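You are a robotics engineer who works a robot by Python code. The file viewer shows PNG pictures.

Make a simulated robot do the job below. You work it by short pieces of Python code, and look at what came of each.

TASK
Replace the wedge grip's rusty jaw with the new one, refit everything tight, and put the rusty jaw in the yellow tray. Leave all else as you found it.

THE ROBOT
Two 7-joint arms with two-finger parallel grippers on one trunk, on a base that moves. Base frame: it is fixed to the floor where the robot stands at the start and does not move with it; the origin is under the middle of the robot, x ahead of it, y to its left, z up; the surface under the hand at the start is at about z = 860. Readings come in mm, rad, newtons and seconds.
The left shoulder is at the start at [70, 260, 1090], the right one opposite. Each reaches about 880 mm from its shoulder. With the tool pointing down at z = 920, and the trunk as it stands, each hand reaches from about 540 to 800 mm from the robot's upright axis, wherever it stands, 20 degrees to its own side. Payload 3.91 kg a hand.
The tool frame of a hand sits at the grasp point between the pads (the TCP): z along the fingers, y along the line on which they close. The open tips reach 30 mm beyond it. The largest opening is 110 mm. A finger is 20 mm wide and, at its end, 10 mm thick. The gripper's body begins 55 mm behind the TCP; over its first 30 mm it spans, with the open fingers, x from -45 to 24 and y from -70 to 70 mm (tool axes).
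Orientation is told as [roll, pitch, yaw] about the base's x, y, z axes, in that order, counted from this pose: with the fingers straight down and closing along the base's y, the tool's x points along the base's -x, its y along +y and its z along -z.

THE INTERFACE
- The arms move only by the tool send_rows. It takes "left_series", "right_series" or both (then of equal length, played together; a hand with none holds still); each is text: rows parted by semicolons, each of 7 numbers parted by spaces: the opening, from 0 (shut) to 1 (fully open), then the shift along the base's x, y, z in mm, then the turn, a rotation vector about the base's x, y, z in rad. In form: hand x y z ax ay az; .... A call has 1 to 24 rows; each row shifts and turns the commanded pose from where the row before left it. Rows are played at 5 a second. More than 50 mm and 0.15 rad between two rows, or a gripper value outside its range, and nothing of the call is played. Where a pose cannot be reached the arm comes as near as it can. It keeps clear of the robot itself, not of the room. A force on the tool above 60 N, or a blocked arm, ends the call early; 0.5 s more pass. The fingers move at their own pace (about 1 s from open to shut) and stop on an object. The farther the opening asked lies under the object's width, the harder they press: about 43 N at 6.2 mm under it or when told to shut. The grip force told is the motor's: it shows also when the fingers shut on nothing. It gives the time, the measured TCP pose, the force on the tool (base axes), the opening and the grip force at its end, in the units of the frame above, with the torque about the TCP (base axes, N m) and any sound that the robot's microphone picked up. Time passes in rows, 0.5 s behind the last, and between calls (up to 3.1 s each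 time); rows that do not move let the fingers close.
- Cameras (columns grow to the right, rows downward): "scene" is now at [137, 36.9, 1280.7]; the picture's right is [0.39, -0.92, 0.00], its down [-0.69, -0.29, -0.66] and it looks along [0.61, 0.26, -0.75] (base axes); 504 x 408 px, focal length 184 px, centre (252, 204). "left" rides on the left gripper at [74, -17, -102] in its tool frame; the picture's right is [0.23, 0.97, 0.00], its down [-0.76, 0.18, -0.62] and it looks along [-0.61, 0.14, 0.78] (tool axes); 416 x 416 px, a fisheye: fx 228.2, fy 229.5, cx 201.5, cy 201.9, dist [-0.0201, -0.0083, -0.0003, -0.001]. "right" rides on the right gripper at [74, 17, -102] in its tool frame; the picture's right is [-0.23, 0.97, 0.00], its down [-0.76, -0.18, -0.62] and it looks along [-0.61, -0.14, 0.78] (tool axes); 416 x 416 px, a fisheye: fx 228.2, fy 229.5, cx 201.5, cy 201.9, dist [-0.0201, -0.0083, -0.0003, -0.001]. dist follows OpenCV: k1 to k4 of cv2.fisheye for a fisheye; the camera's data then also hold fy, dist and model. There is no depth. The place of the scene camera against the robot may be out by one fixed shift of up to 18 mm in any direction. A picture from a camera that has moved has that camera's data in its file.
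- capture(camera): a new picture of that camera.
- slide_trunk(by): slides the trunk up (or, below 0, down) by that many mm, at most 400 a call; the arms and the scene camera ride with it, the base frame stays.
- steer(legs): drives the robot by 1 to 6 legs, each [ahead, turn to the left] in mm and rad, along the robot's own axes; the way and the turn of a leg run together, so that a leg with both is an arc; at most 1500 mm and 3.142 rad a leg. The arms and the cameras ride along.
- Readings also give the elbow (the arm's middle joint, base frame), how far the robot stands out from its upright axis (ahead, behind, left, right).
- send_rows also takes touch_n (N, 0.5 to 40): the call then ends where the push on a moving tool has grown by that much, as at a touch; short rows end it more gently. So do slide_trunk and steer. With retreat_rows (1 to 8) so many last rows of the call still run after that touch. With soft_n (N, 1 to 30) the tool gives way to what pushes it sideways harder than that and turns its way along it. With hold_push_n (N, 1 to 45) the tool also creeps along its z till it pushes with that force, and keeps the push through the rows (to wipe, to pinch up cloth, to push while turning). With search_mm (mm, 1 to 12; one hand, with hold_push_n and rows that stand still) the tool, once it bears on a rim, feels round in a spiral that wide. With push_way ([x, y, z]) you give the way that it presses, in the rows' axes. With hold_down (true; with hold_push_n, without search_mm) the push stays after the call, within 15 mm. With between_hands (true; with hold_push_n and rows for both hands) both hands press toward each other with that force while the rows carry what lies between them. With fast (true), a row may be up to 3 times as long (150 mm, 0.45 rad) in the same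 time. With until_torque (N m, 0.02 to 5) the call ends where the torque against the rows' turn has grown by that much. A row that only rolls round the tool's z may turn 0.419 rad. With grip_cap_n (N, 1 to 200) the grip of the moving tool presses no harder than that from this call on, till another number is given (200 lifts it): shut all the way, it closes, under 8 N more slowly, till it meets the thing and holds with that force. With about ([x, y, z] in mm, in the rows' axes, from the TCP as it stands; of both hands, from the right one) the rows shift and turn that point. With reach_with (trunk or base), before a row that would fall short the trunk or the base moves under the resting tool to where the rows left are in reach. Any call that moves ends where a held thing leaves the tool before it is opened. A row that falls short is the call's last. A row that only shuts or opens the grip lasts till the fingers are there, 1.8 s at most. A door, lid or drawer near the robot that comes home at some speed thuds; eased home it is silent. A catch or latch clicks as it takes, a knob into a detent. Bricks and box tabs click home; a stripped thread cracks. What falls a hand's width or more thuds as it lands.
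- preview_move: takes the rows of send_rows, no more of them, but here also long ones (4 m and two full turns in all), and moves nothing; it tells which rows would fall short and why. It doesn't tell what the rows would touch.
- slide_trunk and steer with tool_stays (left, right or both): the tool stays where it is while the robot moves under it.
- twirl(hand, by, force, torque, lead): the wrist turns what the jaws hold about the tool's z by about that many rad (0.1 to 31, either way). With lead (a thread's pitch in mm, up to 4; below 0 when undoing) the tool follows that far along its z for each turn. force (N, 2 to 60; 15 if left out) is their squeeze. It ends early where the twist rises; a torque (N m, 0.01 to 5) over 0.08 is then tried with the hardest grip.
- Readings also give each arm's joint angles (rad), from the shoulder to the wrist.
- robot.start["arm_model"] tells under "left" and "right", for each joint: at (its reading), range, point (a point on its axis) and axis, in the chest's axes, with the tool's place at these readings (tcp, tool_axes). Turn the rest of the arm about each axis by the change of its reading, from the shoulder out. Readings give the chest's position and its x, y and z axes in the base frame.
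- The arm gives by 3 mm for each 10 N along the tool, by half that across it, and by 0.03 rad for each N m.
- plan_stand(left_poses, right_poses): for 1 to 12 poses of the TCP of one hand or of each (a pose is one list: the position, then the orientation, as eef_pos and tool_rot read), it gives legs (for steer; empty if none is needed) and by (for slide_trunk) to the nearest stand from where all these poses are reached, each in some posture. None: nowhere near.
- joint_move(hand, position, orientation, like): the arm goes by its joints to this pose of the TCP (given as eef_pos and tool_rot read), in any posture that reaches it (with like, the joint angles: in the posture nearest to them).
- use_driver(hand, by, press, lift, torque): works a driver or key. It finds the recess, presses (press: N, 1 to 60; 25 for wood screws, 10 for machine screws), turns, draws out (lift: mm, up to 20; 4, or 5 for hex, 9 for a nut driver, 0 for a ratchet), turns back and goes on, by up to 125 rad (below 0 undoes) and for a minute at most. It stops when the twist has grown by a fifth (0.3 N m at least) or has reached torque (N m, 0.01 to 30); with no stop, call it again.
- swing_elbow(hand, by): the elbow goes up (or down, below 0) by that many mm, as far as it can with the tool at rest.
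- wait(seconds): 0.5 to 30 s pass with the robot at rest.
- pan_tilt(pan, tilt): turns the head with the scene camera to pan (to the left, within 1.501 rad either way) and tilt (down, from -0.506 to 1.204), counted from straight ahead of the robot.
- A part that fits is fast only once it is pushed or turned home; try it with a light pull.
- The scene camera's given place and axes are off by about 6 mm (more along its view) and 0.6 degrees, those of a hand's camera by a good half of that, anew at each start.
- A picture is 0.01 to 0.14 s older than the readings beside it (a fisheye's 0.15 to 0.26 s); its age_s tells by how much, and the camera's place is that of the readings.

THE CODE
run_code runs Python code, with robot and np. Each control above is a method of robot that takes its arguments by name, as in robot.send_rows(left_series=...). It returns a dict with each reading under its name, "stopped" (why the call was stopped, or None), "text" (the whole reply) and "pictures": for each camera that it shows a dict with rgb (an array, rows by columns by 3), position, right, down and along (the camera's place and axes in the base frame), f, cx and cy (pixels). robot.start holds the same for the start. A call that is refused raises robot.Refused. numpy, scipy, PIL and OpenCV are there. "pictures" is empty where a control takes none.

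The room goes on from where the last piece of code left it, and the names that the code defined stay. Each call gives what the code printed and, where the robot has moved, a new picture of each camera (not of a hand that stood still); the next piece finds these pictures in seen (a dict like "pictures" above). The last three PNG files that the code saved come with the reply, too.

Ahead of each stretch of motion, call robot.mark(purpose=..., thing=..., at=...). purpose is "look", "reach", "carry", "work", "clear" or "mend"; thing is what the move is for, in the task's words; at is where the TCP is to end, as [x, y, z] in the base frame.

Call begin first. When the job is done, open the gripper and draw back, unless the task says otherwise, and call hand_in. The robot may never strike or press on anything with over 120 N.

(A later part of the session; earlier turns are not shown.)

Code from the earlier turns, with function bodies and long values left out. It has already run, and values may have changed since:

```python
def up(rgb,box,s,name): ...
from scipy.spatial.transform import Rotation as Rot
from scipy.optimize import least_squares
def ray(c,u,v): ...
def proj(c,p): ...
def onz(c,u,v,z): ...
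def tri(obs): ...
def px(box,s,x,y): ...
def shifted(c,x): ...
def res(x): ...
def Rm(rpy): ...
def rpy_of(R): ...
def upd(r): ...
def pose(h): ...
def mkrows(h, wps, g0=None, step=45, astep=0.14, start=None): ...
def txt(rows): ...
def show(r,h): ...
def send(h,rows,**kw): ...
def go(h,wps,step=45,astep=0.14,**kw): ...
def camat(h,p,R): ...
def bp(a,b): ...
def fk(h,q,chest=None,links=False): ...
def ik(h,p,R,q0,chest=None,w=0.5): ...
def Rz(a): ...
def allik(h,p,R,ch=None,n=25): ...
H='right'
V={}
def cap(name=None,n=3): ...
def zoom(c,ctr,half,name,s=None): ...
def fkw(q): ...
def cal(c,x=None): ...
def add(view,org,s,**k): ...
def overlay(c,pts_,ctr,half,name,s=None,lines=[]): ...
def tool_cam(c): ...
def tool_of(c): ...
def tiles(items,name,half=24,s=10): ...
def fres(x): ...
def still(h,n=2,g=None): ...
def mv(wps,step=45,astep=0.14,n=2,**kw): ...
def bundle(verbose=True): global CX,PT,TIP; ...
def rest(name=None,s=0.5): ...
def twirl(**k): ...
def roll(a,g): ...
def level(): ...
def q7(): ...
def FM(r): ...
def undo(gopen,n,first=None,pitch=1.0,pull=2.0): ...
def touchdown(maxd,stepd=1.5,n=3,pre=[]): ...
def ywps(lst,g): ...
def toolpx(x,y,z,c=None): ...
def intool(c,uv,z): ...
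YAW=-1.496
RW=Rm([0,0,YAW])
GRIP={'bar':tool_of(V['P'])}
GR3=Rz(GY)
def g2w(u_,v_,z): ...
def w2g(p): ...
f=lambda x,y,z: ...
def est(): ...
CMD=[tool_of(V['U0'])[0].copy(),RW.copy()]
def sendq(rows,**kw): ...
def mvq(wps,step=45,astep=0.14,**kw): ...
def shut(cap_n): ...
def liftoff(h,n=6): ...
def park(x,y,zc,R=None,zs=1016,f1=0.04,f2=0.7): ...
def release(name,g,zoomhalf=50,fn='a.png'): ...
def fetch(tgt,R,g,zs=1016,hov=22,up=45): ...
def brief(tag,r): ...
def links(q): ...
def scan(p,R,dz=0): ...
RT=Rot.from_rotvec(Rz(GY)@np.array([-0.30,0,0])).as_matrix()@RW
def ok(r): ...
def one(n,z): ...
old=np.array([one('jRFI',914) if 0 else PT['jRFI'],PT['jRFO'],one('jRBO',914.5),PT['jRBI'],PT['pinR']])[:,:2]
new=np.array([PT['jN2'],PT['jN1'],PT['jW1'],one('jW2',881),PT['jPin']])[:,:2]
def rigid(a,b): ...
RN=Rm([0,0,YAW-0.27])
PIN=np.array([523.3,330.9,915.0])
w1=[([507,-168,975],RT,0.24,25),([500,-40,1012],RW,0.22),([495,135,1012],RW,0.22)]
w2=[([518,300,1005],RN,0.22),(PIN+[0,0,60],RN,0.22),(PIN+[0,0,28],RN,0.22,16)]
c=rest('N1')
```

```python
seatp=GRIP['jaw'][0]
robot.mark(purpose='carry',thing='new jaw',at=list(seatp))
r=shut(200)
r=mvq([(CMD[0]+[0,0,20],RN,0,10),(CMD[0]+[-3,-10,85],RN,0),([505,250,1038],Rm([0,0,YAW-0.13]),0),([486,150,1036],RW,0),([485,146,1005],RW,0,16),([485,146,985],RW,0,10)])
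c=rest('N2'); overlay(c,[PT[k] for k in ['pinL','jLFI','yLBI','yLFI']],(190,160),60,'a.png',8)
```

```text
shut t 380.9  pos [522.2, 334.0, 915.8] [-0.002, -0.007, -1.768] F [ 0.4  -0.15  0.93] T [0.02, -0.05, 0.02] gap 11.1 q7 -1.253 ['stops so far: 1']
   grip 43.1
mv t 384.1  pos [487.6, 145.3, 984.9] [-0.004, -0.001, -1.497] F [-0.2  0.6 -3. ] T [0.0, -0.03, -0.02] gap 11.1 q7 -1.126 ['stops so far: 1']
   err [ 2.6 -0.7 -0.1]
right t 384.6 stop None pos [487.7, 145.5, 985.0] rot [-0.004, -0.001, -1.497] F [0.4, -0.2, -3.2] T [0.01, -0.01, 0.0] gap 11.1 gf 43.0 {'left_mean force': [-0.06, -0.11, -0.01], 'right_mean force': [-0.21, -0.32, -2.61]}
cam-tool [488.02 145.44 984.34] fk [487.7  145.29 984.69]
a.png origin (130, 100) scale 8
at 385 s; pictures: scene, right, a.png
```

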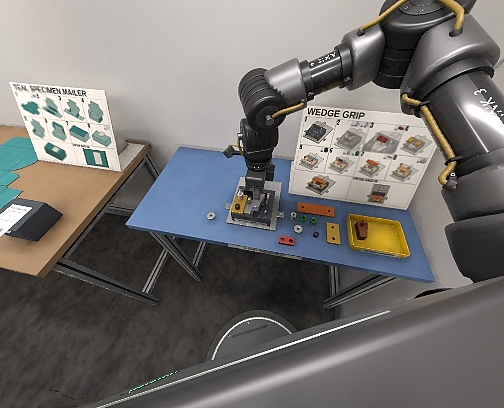

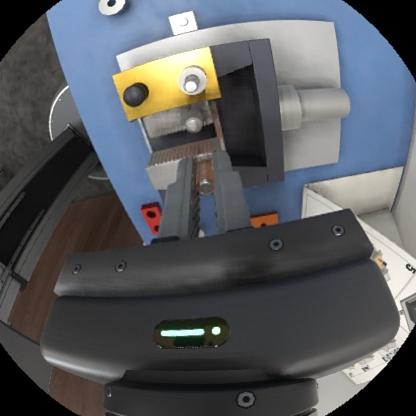

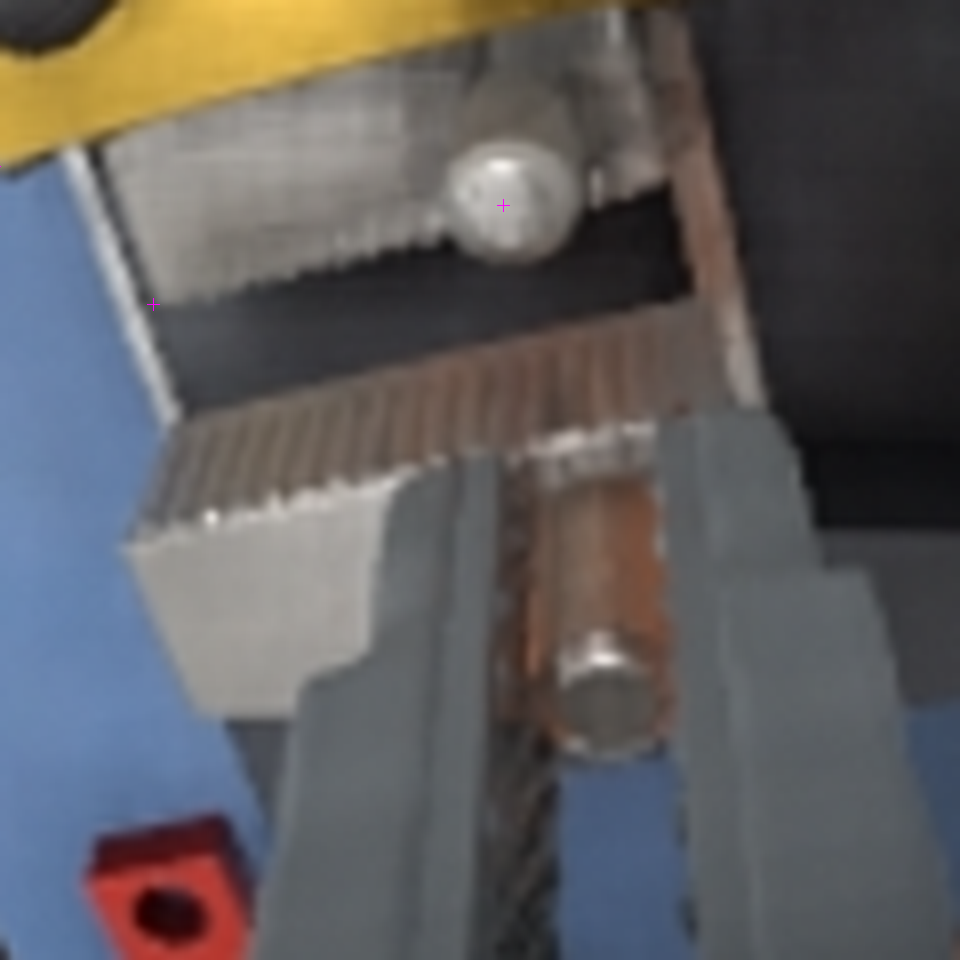

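```python
def loc(c,org,s_,**k):
    # translation of the hand from known points of the grip, kept near the readings
    c.pop('dp',None); p0,R=tool_of(c)
    def f(x):
        c['dp']=x; cc=cal(c)
        return np.concatenate([(proj(cc,PT[n])-np.array(px(org,s_,*xy)))/0.4 for n,xy in k.items()]+[x[:2]/1.0,x[2:3]/0.5,x[3:]/0.0015])
    s=least_squares(f,np.zeros(6),x_scale=[1,1,1,.003,.003,.003]); f(s.x); p,R=tool_of(c)
    print('loc',w2g(p),'shift',s.x[:3],'yaw %.4f'%rpy_of(R)[2],'res',(s.fun[:2*len(k)]*0.4).round(1)); return p,R
p,R=loc(V['N2'],(130,100),8,pinL=(512,198),jLFI=(158,305))
print('in hand old',intool(V['R2'],px((130,100),8,131,515),34.3),intool(V['R2'],px((130,100),8,199,687),34.3),intool(V['R2'],px((130,100),8,610,677),10.5))
print('in hand new',intool(V['N2'],px((130,100),8,128,549),34.0),intool(V['N2'],px((130,100),8,198,716),34.0),intool(V['N2'],px((130,100),8,608,708),9.5))
p1,_=loc(V['R1'],(130,100),8,pinL=(524,350),jLFI=(98,445),pockF=(101,705),yLBI=(804,52))
```

```text
loc [ -5.48 -11.67 984.68] shift [-0.66 -0.3  -0.05] yaw -1.4967 res [-0.2  0.4  0.1 -0.5]
in hand old [  9.85 -40.36  34.3 ] [ -8.88 -40.57  34.3 ] [-0.97 -0.07 10.5 ]
in hand new [  6.83 -41.73  34.  ] [-11.77 -41.68  34.  ] [-3.02 -0.69  9.5 ]
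loc [ -8.17 -12.92 948.38] shift [-0.09  0.18  0.03] yaw -1.5004 res [-0.2  0.1 -0.3  0.   0.3 -0.1  0.2 -0. ]
at 385 s; pictures: none, as the robot has not moved
```

```python
def gshift(du,dv,dz): return GR3@np.array([du,dv,dz],float)
RJ=Rot.from_rotvec([0,0,-0.012]).as_matrix()@CMD[1]
r=mvq([(CMD[0]+gshift(-2.2,1.0,-6),RJ,0,6),(CMD[0]+gshift(-2.2,1.0,-13),RJ,0,4)])
c=rest('N3'); print(w2g(tool_of(c)[0])); overlay(c,[PT[k] for k in ['pinL','jLFI','yLBI','yLFI','pockF']],(190,150),60,'a.png',8)
```

```text
mv t 386.5  pos [486.1, 146.6, 972.2] [-0.003, -0.002, -1.507] F [-0.1 -0.2 -2.6] T [0.03, -0.04, 0.03] gap 11.1 q7 -1.11 ['stops so far: 1']
   err [ 3.37 -0.23  0.2 ]
right t 387.0 stop None pos [486.2, 146.6, 972.1] rot [-0.005, -0.002, -1.507] F [0.1, -0.1, -2.7] T [0.03, -0.01, 0.0] gap 11.1 gf 42.7 {'left_mean force': [0.12, -0.09, -0.01], 'right_mean force': [-0.14, -0.06, -2.95]}
cam-tool [485.72 146.94 972.09] fk [485.15 146.49 972.33]
[ -6.53 -10.03 972.09]
a.png origin (130, 90) scale 8
at 387 s; pictures: scene, right, a.png
```

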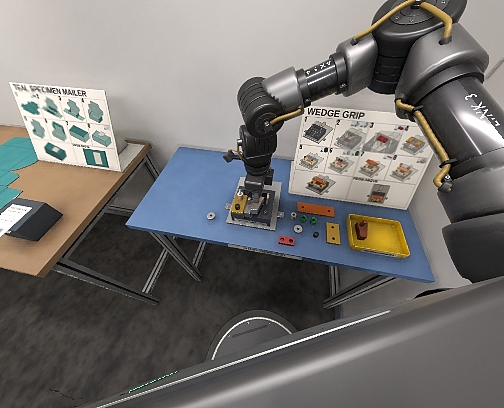

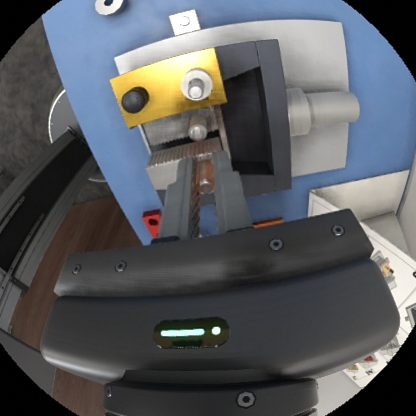

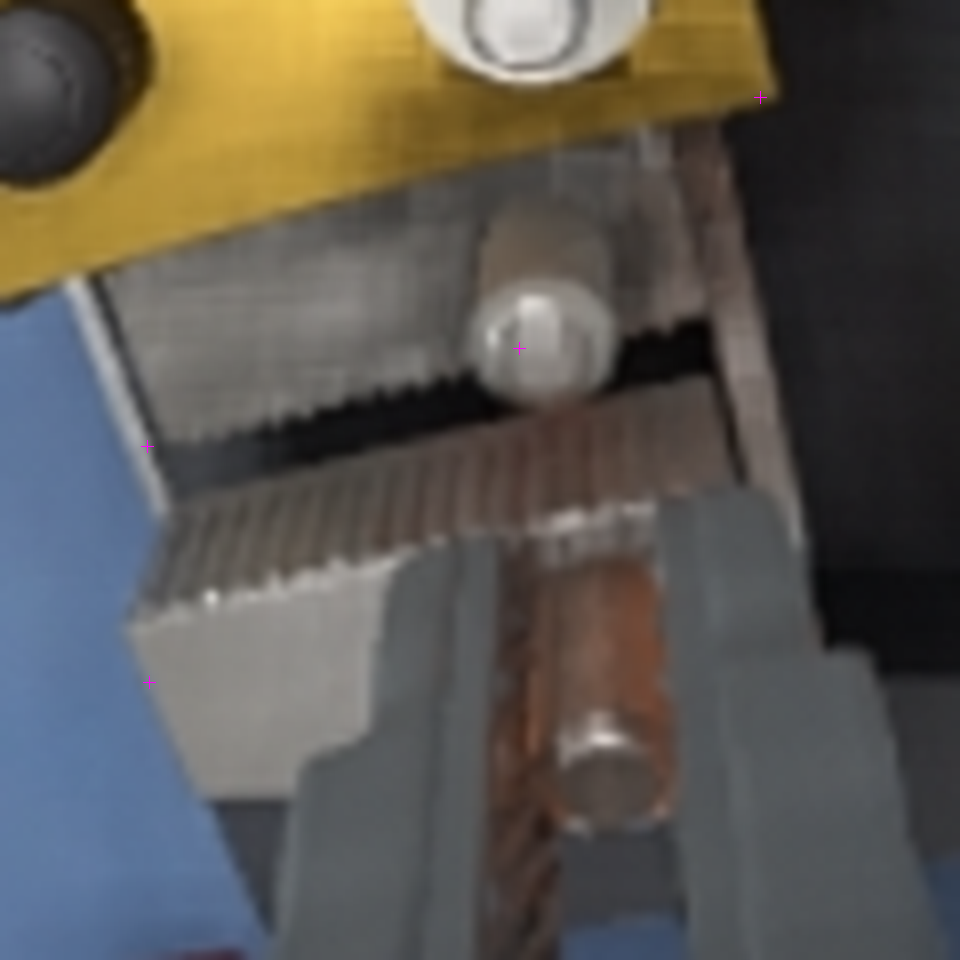

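```python
p,R=loc(V['N3'],(130,90),8,pinL=(541,345),jLFI=(165,445),yLBI=(779,98),nutL=(523,20))
r=sendq([[0,0,0,-2.0,0,0,0]]*9+[[0,0,0,-1.2,0,0,0]]*9,touch_n=4); brief('seat',r)
c=rest('N4'); print(w2g(tool_of(c)[0])); overlay(c,[PT[k] for k in ['pinL','jLFI','yLBI','yLFI','pockF','jRFI','jRFO','pinR']],(190,160),60,'a.png',8)
```

```text
loc [ -7.9   -9.51 972.42] shift [-1.41  0.41  0.33] yaw -1.5070 res [-0.4  0.5 -0.2  0.1 -0.2  0.1  0.4 -0.6]
seat t 390.6 stopped in row 16 (right hand): the force on the tool change pos [484.6, 145.9, 950.3] [-0.003, -0.002, -1.507] F [-0.2  0.2 -1.9] T [0.02, -0.06, -0.03] gap 11.1 q7 -1.119 ['stops so far: 1']
right t 391.1 stop None pos [484.6, 145.9, 950.3] rot [-0.003, -0.002, -1.507] F [-0.4, 0.0, -2.5] T [0.03, -0.05, -0.03] gap 11.1 gf 43.4 {'left_mean force': [-0.22, 0.0, 0.33], 'right_mean force': [-0.35, 0.0, -1.96]}
cam-tool [484.49 147.37 948.36] fk [484.99 146.52 949.97]
[ -7.99 -10.17 949.52]
a.png origin (130, 100) scale 8
at 391 s; pictures: scene, right, a.png
```

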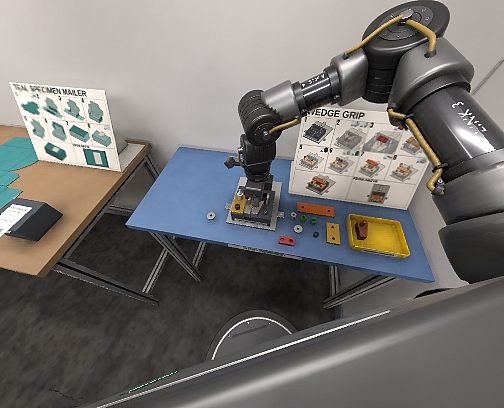

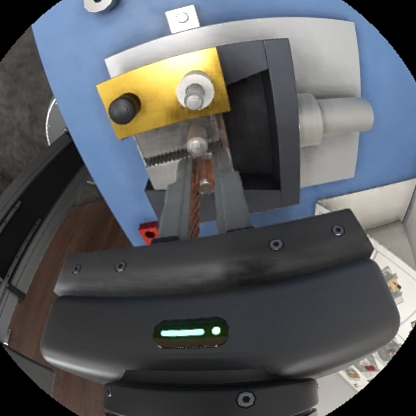

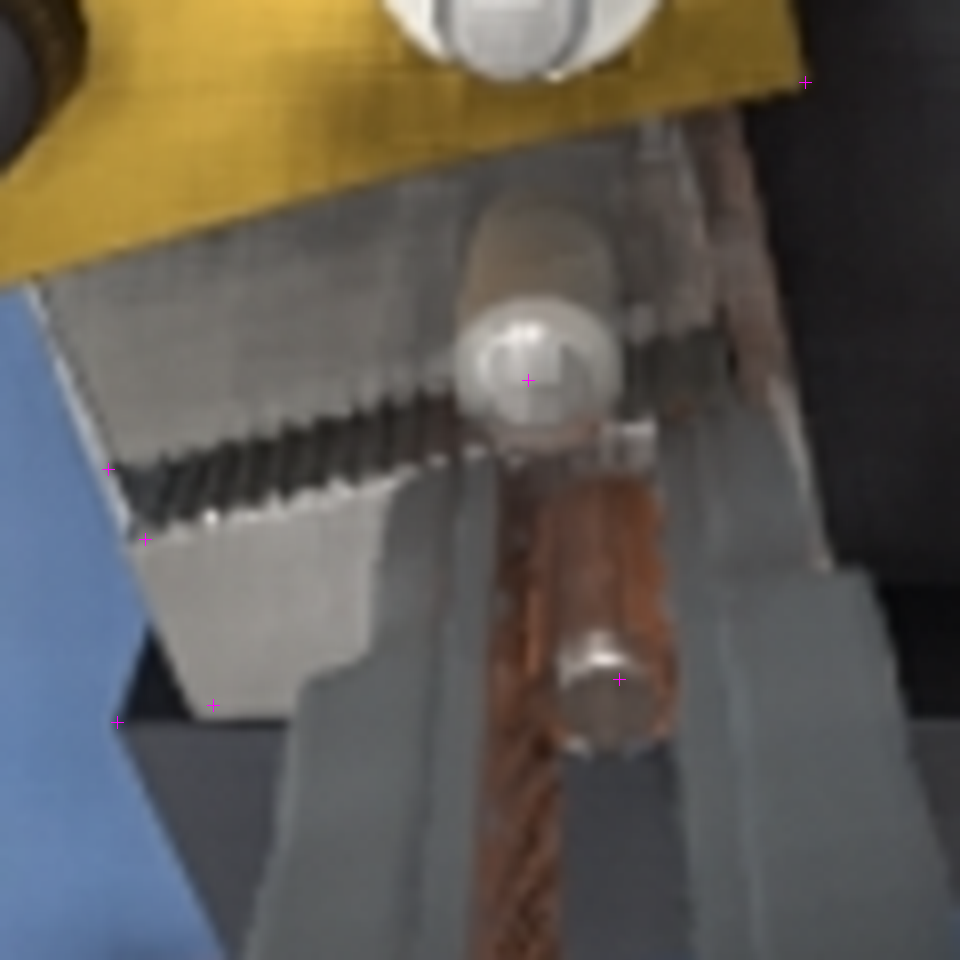

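```python
r=sendq([[0,*gshift(0.6,0.2,-0.7),0,0,0]]*2+still(H,3,0)); brief('nudge',r)
c=rest('N5'); overlay(c,[PT[k] for k in ['pinL','jLFI','yLBI','yLFI','pockF','jRFI','jRFO','pinR']],(190,160),60,'a.png',8)
```

```text
nudge t 392.2  pos [485.0, 147.9, 949.4] [-0.003, 0.0, -1.507] F [-0.86 -0.23  0.39] T [0.01, -0.02, -0.01] gap 11.1 q7 -1.124 ['stops so far: 1']
right t 392.7 stop None pos [485.0, 147.9, 949.4] rot [-0.003, 0.0, -1.507] F [-0.4, -0.1, 0.2] T [0.04, -0.02, -0.04] gap 11.1 gf 42.8 {'left_mean force': [0.31, -0.31, 0.41], 'right_mean force': [-1.35, -0.18, 0.27]}
cam-tool [485.06 146.48 948.53] fk [485.63 146.93 950.02]
a.png origin (130, 100) scale 8
at 393 s; pictures: scene, a.png
```

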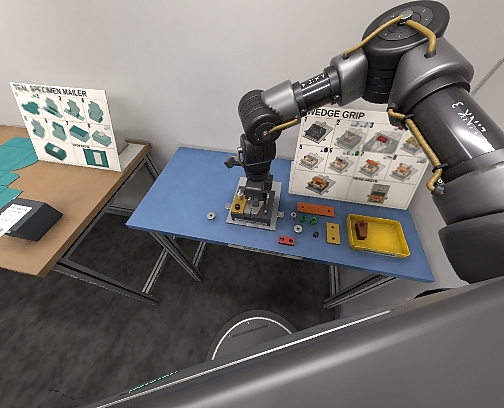

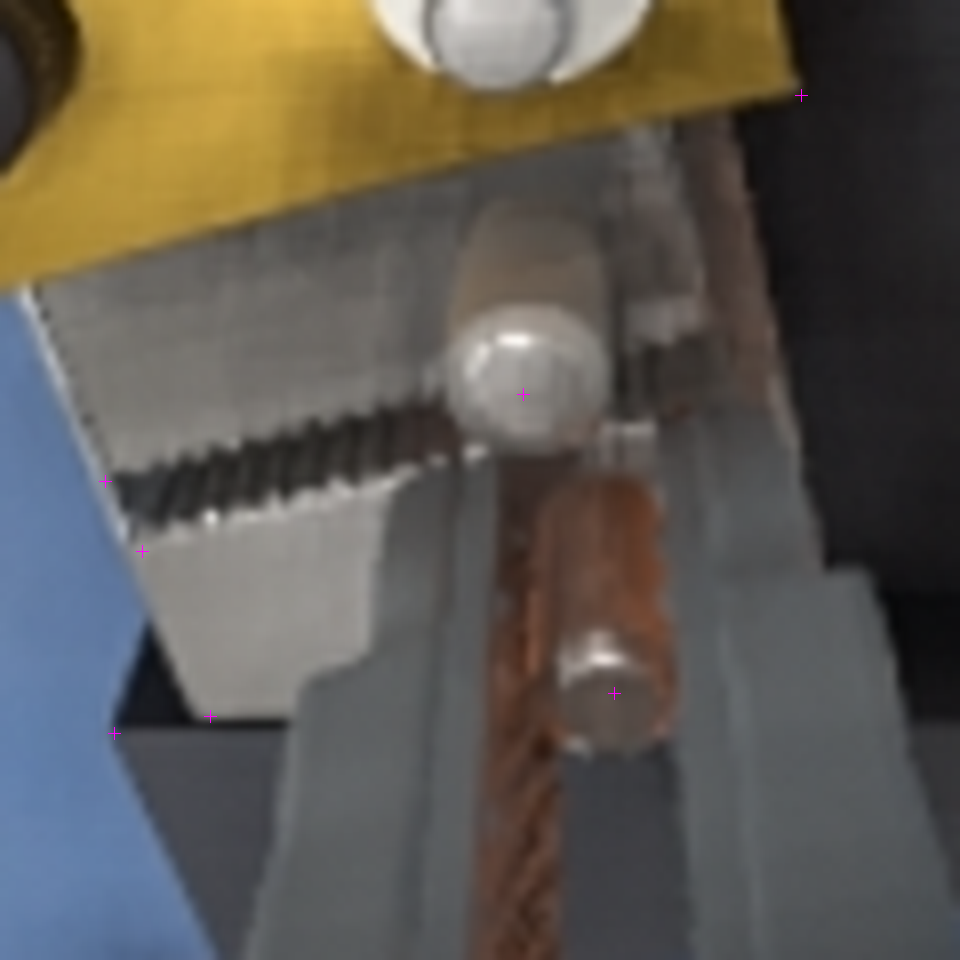

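```python
robot.mark(purpose='clear',thing='new jaw',at=[485,146,1005])
r=sendq([[0.21,0,0,0,0,0,0]]+[[0.21,0,0,12,0,0,0]]+[[0.24,0,0,22,0,0,0]]*2); brief('up',r)
c=rest('N6'); overlay(c,[PT[k] for k in ['pinL','jLFI','yLBI','yLFI','pockF','jRFI','jRFO','jRBI','pinR','nutR']]+[one('jRBO',914.5)],(190,135),60,'a.png',8)
```

```text
up t 394.3  pos [487.1, 146.7, 1003.8] [-0.003, 0.0, -1.507] F [-0.1  0.7  0.6] T [-0.01, -0.03, -0.02] gap 25.9 q7 -1.115 ['stops so far: 1']
right t 394.8 stop None pos [487.0, 146.7, 1003.6] rot [-0.003, 0.0, -1.507] F [-0.6, -0.3, 0.6] T [0.02, -0.02, 0.0] gap 25.9 gf 0.1 {'left_mean force': [-0.04, 0.19, -0.25], 'right_mean force': [0.09, -0.06, 0.14]}
cam-tool [ 486.76  148.8  1003.43] fk [ 487.92  147.26 1004.91]
a.png origin (130, 75) scale 8
at 395 s; pictures: scene, right, a.png
```

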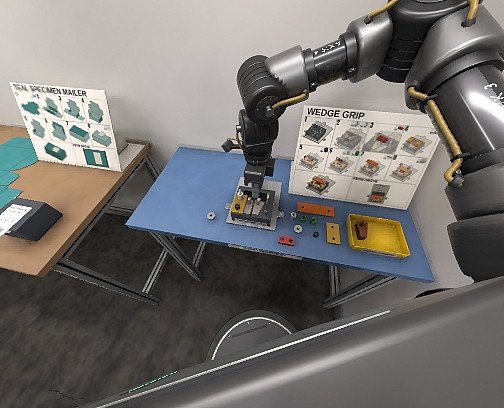

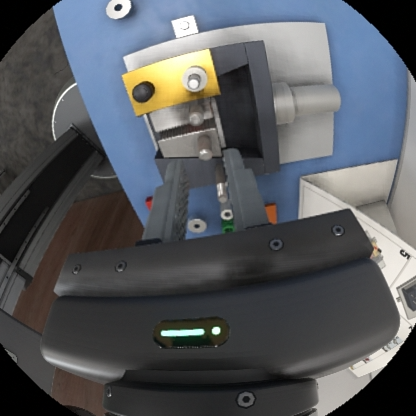

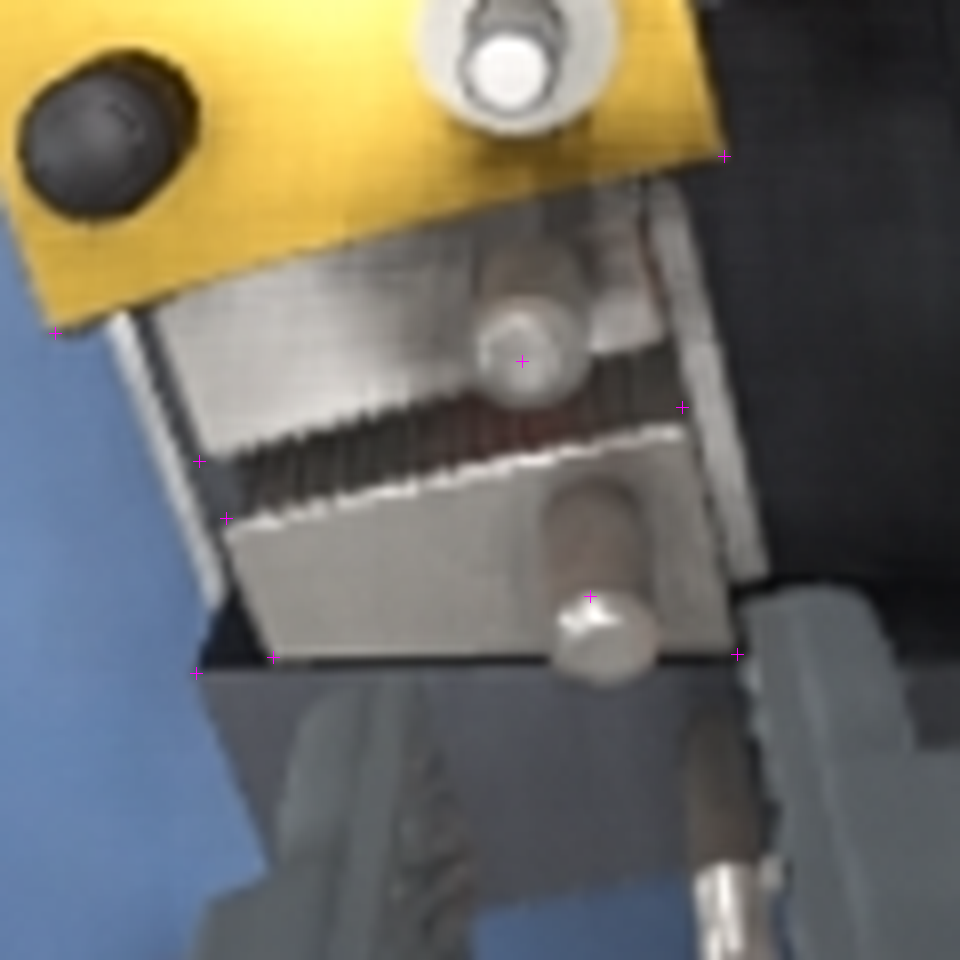

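```python
p,R=loc(V['N6'],(130,75),8,pinL=(527,355),jLFI=(203,459),yLBI=(725,156),yLFI=(55,331),nutL=(508,74),pockF=(198,668))
# jaw model from the new jaw on the table, put on the old seat
an,tt,_=rigid(old,new)
def n2seat(P_): xy=Rz(-an)[:2,:2]@(P_[:2]-tt); return np.r_[xy,P_[2]+33.2]
JM={'FI':n2seat(PT['jN2']),'FO':n2seat(PT['jN1']),'BO':n2seat(PT['jW1']),'BI':n2seat(one('jW2',881)),'pin':n2seat(np.array([522.9,331.5,906]))}
for k in JM: print(k,w2g(JM[k]))
def jawfit(c,org,s_,**k):
    cc=cal(c); ctr=g2w(-20,-15,893)
    T=lambda x,P_: Rot.from_rotvec(GR3@x[3:]).as_matrix()@(P_-ctr)+ctr+GR3@x[:3]
    f=lambda x: np.concatenate([(proj(cc,T(x,JM[n]))-np.array(px(org,s_,*xy)))/0.4 for n,xy in k.items()]+[x[:3]/[3,3,1.5],x[3:]/0.1])
    s=least_squares(f,np.zeros(6)); print('jaw shift',s.x[:3],'deg',s.x[3:]*57.3,'res',(s.fun[:-6]*0.4).round(1))
    for n in k: print('  ',n,w2g(T(s.x,JM[n])))
    return s.x
x=jawfit(V['N6'],(130,75),8,FI=(226,532),FO=(276,659),BO=(735,651),BI=(686,430),pin=(607,645))
def enh(c,ctr,half,name,s=12,gam=0.55):
    d=dict(c); d['rgb']=(255*(c['rgb']/255.)**gam).astype(np.uint8); zoom(d,ctr,half,name,s)
enh(V['Z1'],(175,110),40,'a.png'); enh(V['E0'],(180,122),40,'b.png'); enh(V['Y3'],(262,150),40,'c.png')
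```

```text
loc [  -5.68   -9.39 1003.84] shift [-0.1  -0.11  0.31] yaw -1.5073 res [-0.5  0.5 -0.2 -0.   0.  -0.2  0.2  0.   0.4 -0.5 -0.1  0.3]
FI [-49.42  -3.74 914.03]
FO [-48.84 -22.19 913.59]
BO [  4.54 -34.71 914.05]
BI [  5.08  -3.35 914.2 ]
pin [ -7.89 -12.36 939.2 ]
jaw shift [-0.27  1.48 -0.25] deg [ 8.63  0.75 -1.34] res [-0.3  0.4  0.3 -0.2 -0.4  0.1  0.6 -0.1 -0.2 -0.2]
   FI [-49.17  -4.89 915.66]
   FO [-49.04 -23.08 912.46]
   BO [  4.03 -36.7  910.25]
   BI [  5.33  -5.75 915.09]
   pin [ -7.58 -18.12 938.64]
a.png origin (135, 70) scale 12
b.png origin (140, 82) scale 12
c.png origin (222, 110) scale 12
at 395 s; pictures: a.png, b.png, c.png
```

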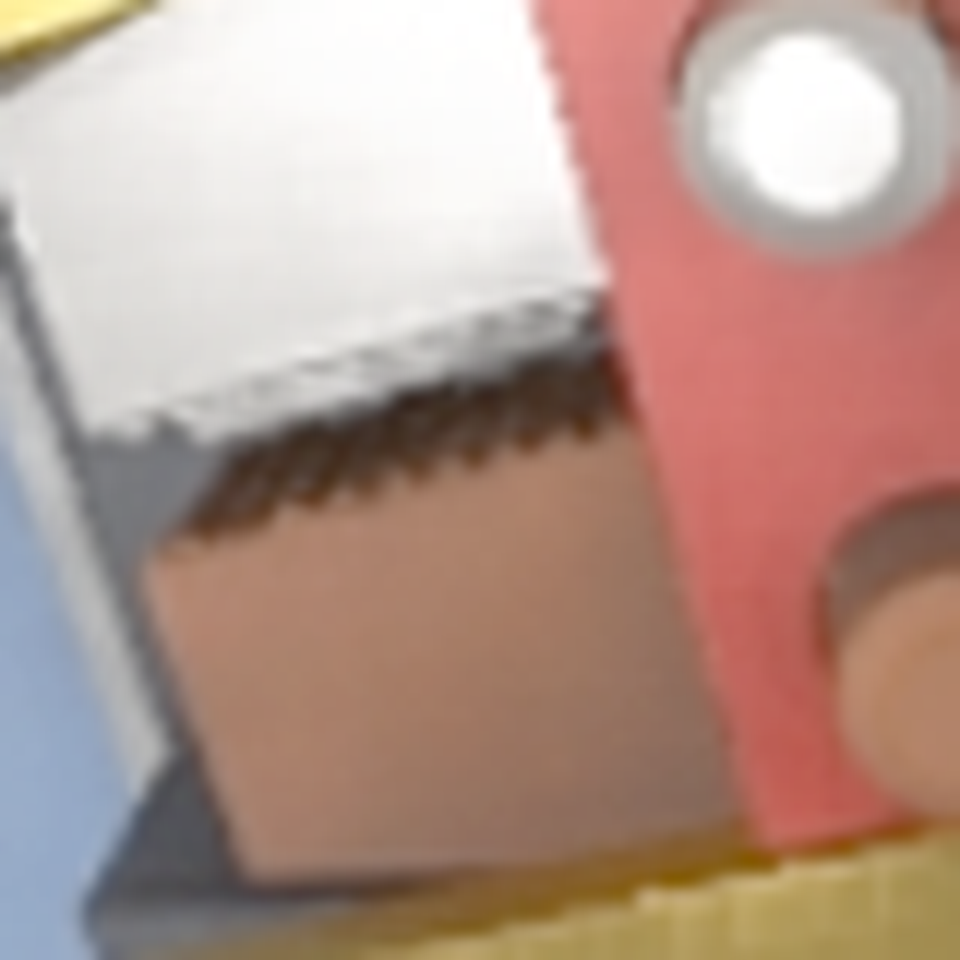

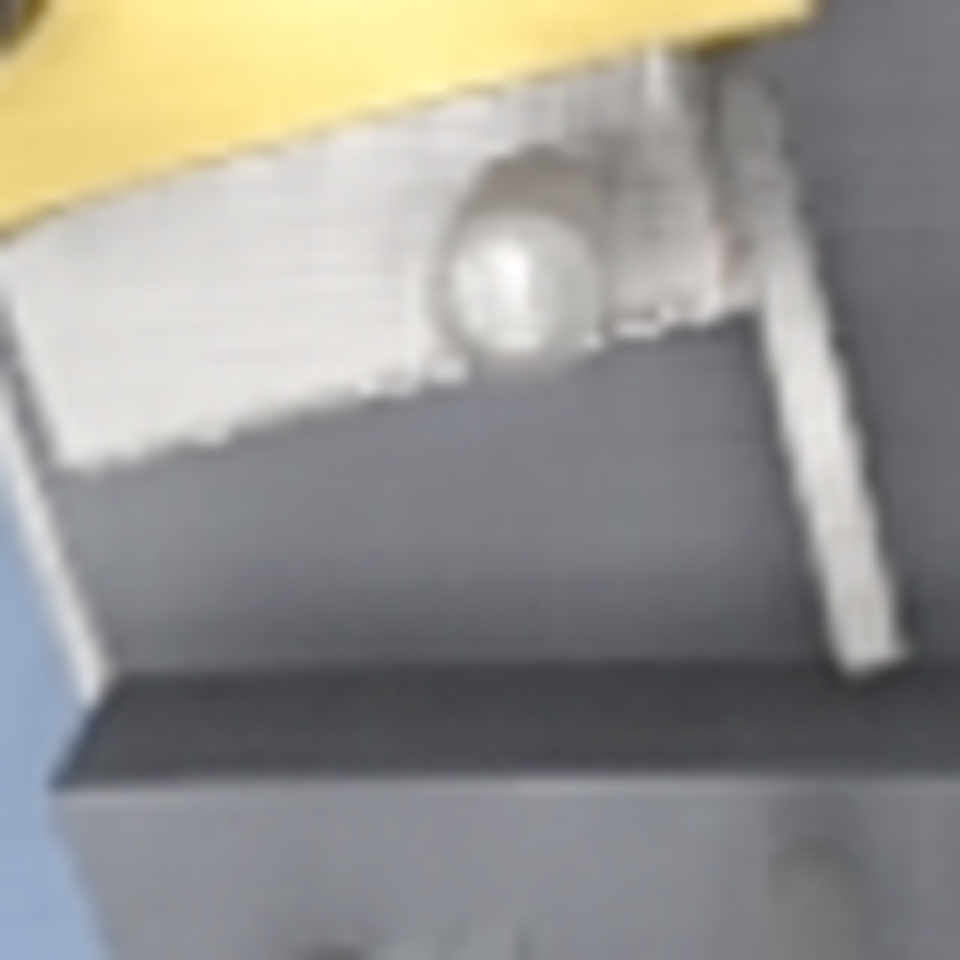

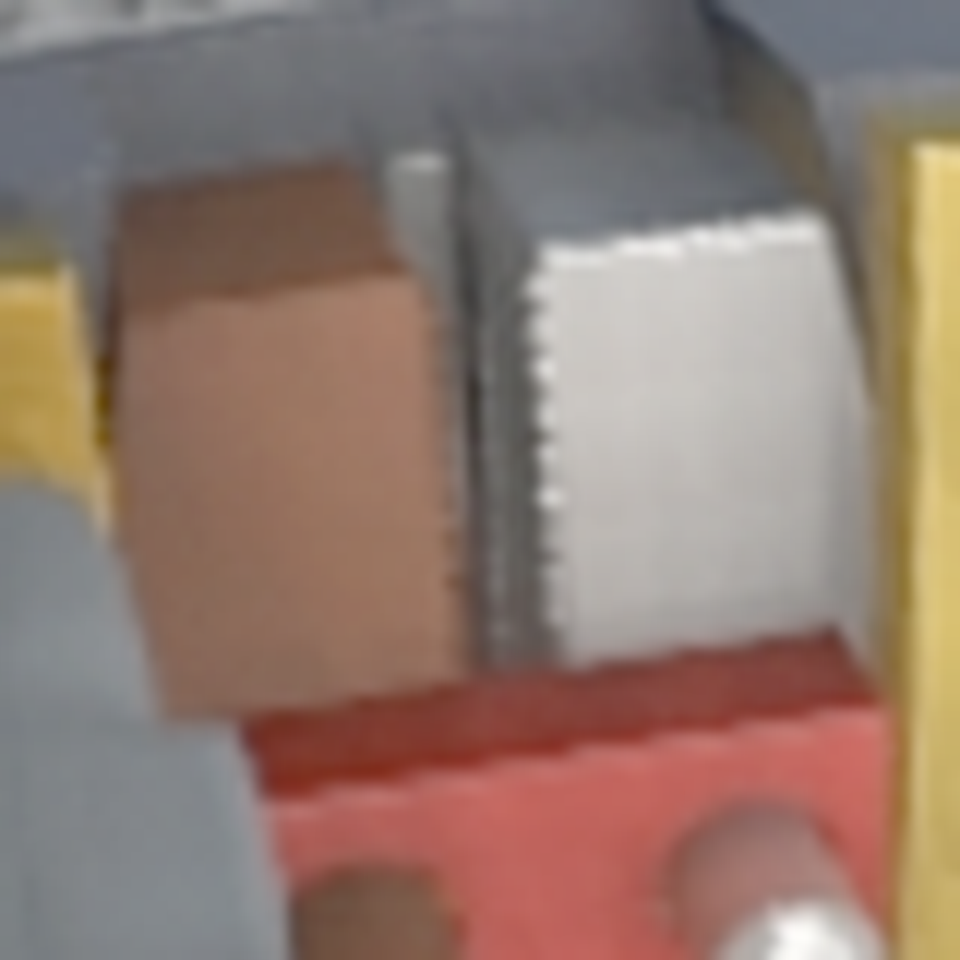

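```python
TILT=0.127
RU=Rot.from_rotvec(GR3@np.array([TILT,0,0])).as_matrix()@CMD[1]
cur=w2g(tool_of(V['N6'])[0]); tg=np.array([-7.7,-19.2,949.0]); d=tg-cur; print(d)
robot.mark(purpose='mend',thing='new jaw, off the centre rib',at=list(g2w(*tg)))
p0=CMD[0].copy()
r=mvq([(p0+gshift(d[0]+0.5,d[1]-3.2,d[2]+25),RU,0.21,12),(p0+gshift(d[0]+0.5,d[1],d[2]),RU,0.21,7)])
c=rest('M0'); print(w2g(tool_of(c)[0])); overlay(c,[PT[k] for k in ['pinL','jLFI','yLBI','yLFI','pockF']],(190,160),60,'a.png',8)
```

```text
[ -2.02  -9.81 -54.84]
mv t 396.6  pos [485.5, 137.9, 950.1] [-0.005, 0.118, -1.51] F [ 0.5  0.7 -0.6] T [-0.01, 0.01, 0.02] gap 23.3 q7 -1.131 ['stops so far: 1']
   err [2.38 0.47 0.04]
right t 397.1 stop None pos [485.3, 137.9, 950.3] rot [-0.005, 0.118, -1.51] F [0.5, -0.2, 0.5] T [0.01, 0.01, -0.01] gap 23.3 gf 0.0 {'left_mean force': [0.1, 0.01, -0.28], 'right_mean force': [0.09, -0.5, 0.05]}
cam-tool [484.71 138.31 948.92] fk [485.59 138.02 950.34]
[ -8.12 -18.6  949.75]
a.png origin (130, 100) scale 8
at 397 s; pictures: scene, right, a.png
```

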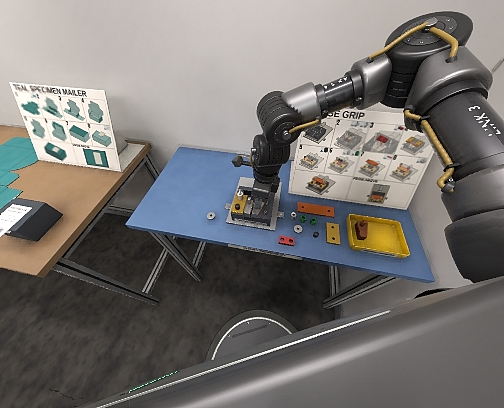

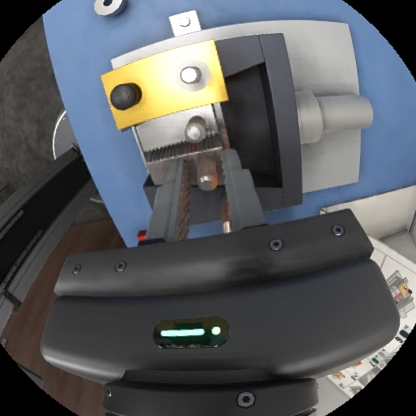

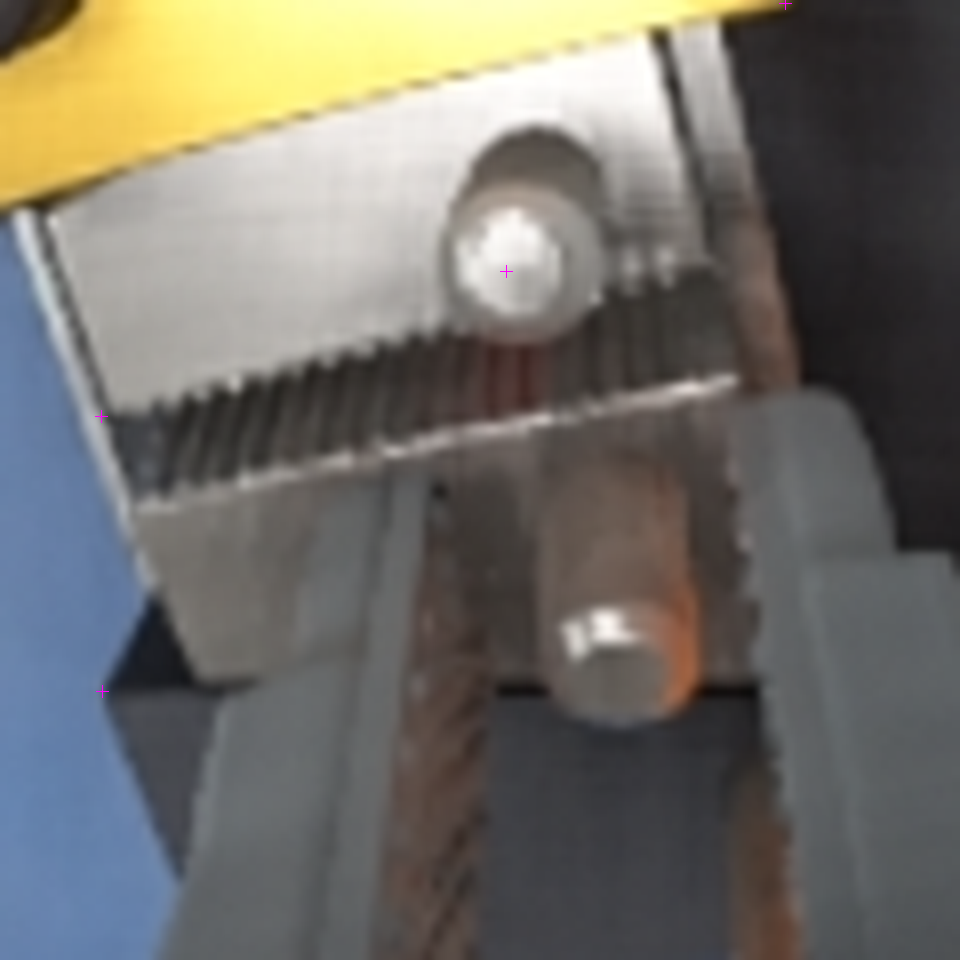

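```python
p,R=loc(V['M0'],(130,100),8,pinL=(520,266),jLFI=(108,416),pockF=(105,692))
r=shut(200)
d=np.array([-7.8,-13.4,954.0])-w2g(p); print(d)
RJ=Rot.from_rotvec(GR3@np.array([-0.118,0,0])).as_matrix()@CMD[1]
RJ=Rot.from_rotvec([0,0,0.004]).as_matrix()@RJ
r=mvq([(CMD[0]+gshift(*d),RJ,0,1.6)])
c=rest('M1'); print(w2g(tool_of(c)[0])); overlay(c,[PT[k] for k in ['pinL','jLFI','yLBI','yLFI','pockF']],(190,160),60,'a.png',8)
```

```text
loc [ -8.92 -18.7  949.44] shift [-0.79 -0.16 -0.31] yaw -1.5087 res [-0.4  0.3 -0.  -0.2  0.5 -0.2]
shut t 398.3  pos [486.2, 138.4, 949.0] [-0.002, 0.121, -1.508] F [-0.01  0.04  0.51] T [0.0, -0.08, -0.03] gap 11.0 q7 -1.131 ['stops so far: 1']
   grip 43.1
[1.12 5.3  4.56]
mv t 399.8  pos [485.1, 141.6, 952.8] [-0.004, 0.006, -1.499] F [-0.3 -0.7 -2.7] T [-0.01, -0.02, 0.03] gap 11.0 q7 -1.133 ['stops so far: 1']
   err [ 1.27 -1.2  -1.82]
right t 400.3 stop None pos [485.0, 141.8, 952.7] rot [-0.002, 0.006, -1.499] F [0.1, -0.8, -3.5] T [-0.01, 0.04, 0.0] gap 11.0 gf 42.8 {'left_mean force': [0.09, -0.37, -0.03], 'right_mean force': [-0.97, -0.18, -2.78]}
cam-tool [485.64 144.08 951.46] fk [486.4  142.83 952.77]
[ -7.58 -13.98 952.2 ]
a.png origin (130, 100) scale 8
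at 400 s; pictures: scene, right, a.png
```

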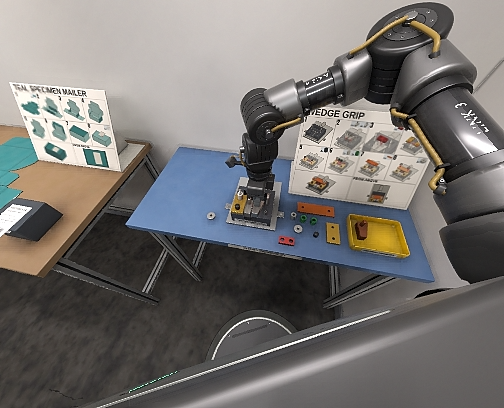

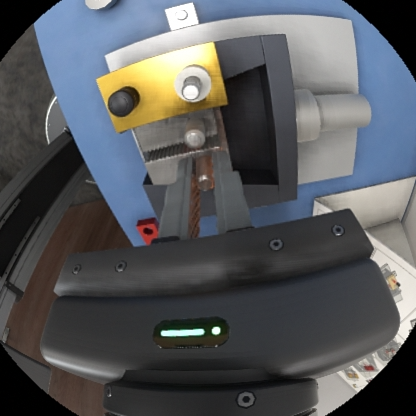

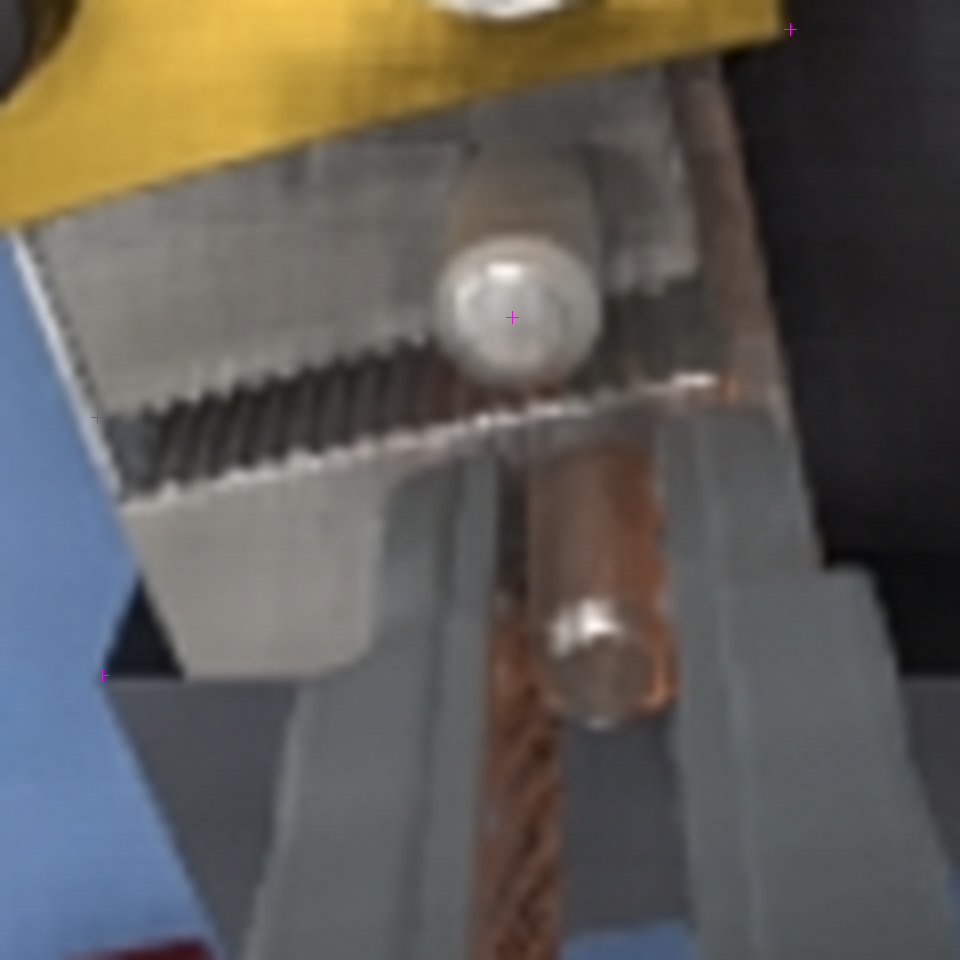

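```python
p,R=loc(V['M1'],(130,100),8,pinL=(516,317),jLFI=(102,419),pockF=(102,680),yLBI=(787,32))
r=sendq([[0,0,0,-0.9,0,0,0]]*12,touch_n=6); brief('seat',r)
c=rest('M2'); print(w2g(tool_of(c)[0])); overlay(c,[PT[k] for k in ['pinL','jLFI','yLBI','yLFI','pockF']],(190,160),60,'a.png',8)
```

```text
loc [ -7.58 -13.76 952.34] shift [-0.03  0.22  0.13] yaw -1.4993 res [-0.3  0.3 -0.4  0.1  0.3 -0.4  0.5 -0. ]
seat t 402.2 stopped in row 7 (right hand): the force on the tool changed pos [485.8, 142.7, 949.8] [0.0, 0.007, -1.5] F [-0.3 -0.5  0.3] T [0.04, -0.01, 0.0] gap 11.0 q7 -1.126 ['stops so far: 1']
right t 402.7 stop None pos [485.8, 142.7, 949.8] rot [0.0, 0.005, -1.499] F [-0.8, -0.8, 0.7] T [-0.02, -0.03, -0.01] gap 11.0 gf 42.8 {'left_mean force': [0.5, 0.27, 0.21], 'right_mean force': [-0.19, -0.47, 0.85]}
cam-tool [486.32 142.95 951.33] fk [486.06 142.66 951.11]
[ -6.82 -13.95 950.41]
a.png origin (130, 100) scale 8
at 403 s; pictures: scene, a.png
```

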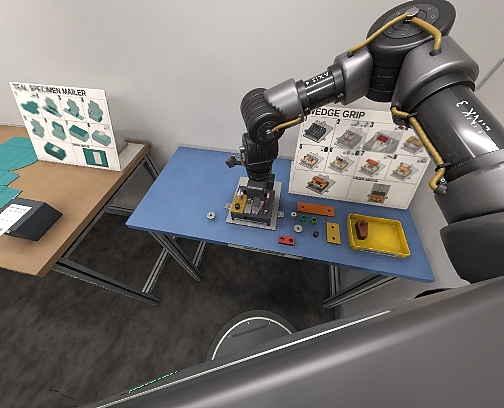

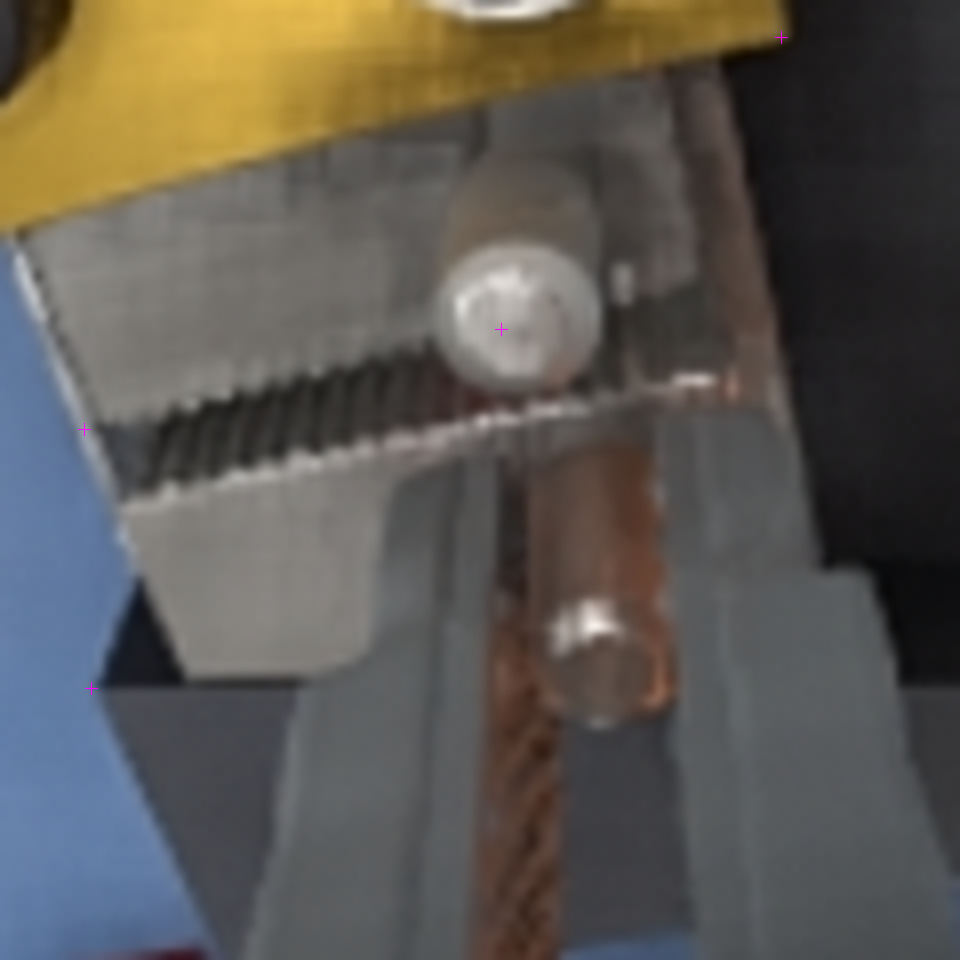

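```python
p,R=loc(V['M2'],(130,100),8,pinL=(516,324),jLFI=(98,427),pockF=(99,688),yLBI=(790,38))
for i in range(4):
    r=sendq([[0,*gshift(-0.1,-0.8,-0.8 if i<2 else -0.3),0,0,0]]+still(H,3,0)); brief('slide',r); print('   ',w2g(r['right_eef_pos']))
    if FM(r)[1]>6 or r['right_eef_pos'][2]<948.6: break
c=rest('M3'); print(w2g(tool_of(c)[0])); overlay(c,[PT[k] for k in ['pinL','jLFI','yLBI','yLFI','pockF']],(190,160),60,'a.png',8)
```

```text
loc [ -7.68 -13.8  950.76] shift [-0.87  0.09  0.35] yaw -1.4995 res [-0.3  0.4 -0.4  0.   0.2 -0.2  0.4 -0.3]
slide t 403.6  pos [485.8, 142.5, 949.7] [0.0, 0.008, -1.5] F [-0.3   0.58  2.91] T [0.09, -0.02, 0.0] gap 11.0 q7 -1.127 ['stops so far: 1']
    [ -7.05 -14.24 949.7 ]
slide t 404.5  pos [486.2, 142.3, 951.3] [-0.003, 0.013, -1.499] F [-0.59  1.85  4.95] T [0.2, 0.04, -0.02] gap 11.0 q7 -1.129 ['stops so far: 1']
    [ -6.67 -14.47 951.3 ]
slide t 405.4  pos [486.2, 142.3, 951.3] [-0.003, 0.013, -1.499] F [-0.63  1.81  4.69] T [0.2, -0.02, 0.03] gap 11.0 q7 -1.129 ['stops so far: 1']
    [ -6.67 -14.47 951.3 ]
slide t 406.3  pos [485.7, 140.0, 948.3] [-0.001, 0.006, -1.499] F [ 0.15  1.7  -2.17] T [0.07, -0.04, 0.01] gap 11.0 q7 -1.127 ['stops so far: 1']
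    [ -7.34 -16.72 948.3 ]
right t 406.8 stop None pos [485.7, 140.0, 948.3] rot [-0.003, 0.006, -1.499] F [-0.3, 2.1, -3.8] T [0.1, -0.05, 0.03] gap 11.0 gf 42.6 {'left_mean force': [-0.35, -0.06, -0.09], 'right_mean force': [0.27, 2.07, -3.18]}
cam-tool [486.74 140.27 946.59] fk [485.74 139.69 947.11]
[ -6.91 -16.65 947.62]
a.png origin (130, 100) scale 8
at 407 s; pictures: scene, right, a.png
```

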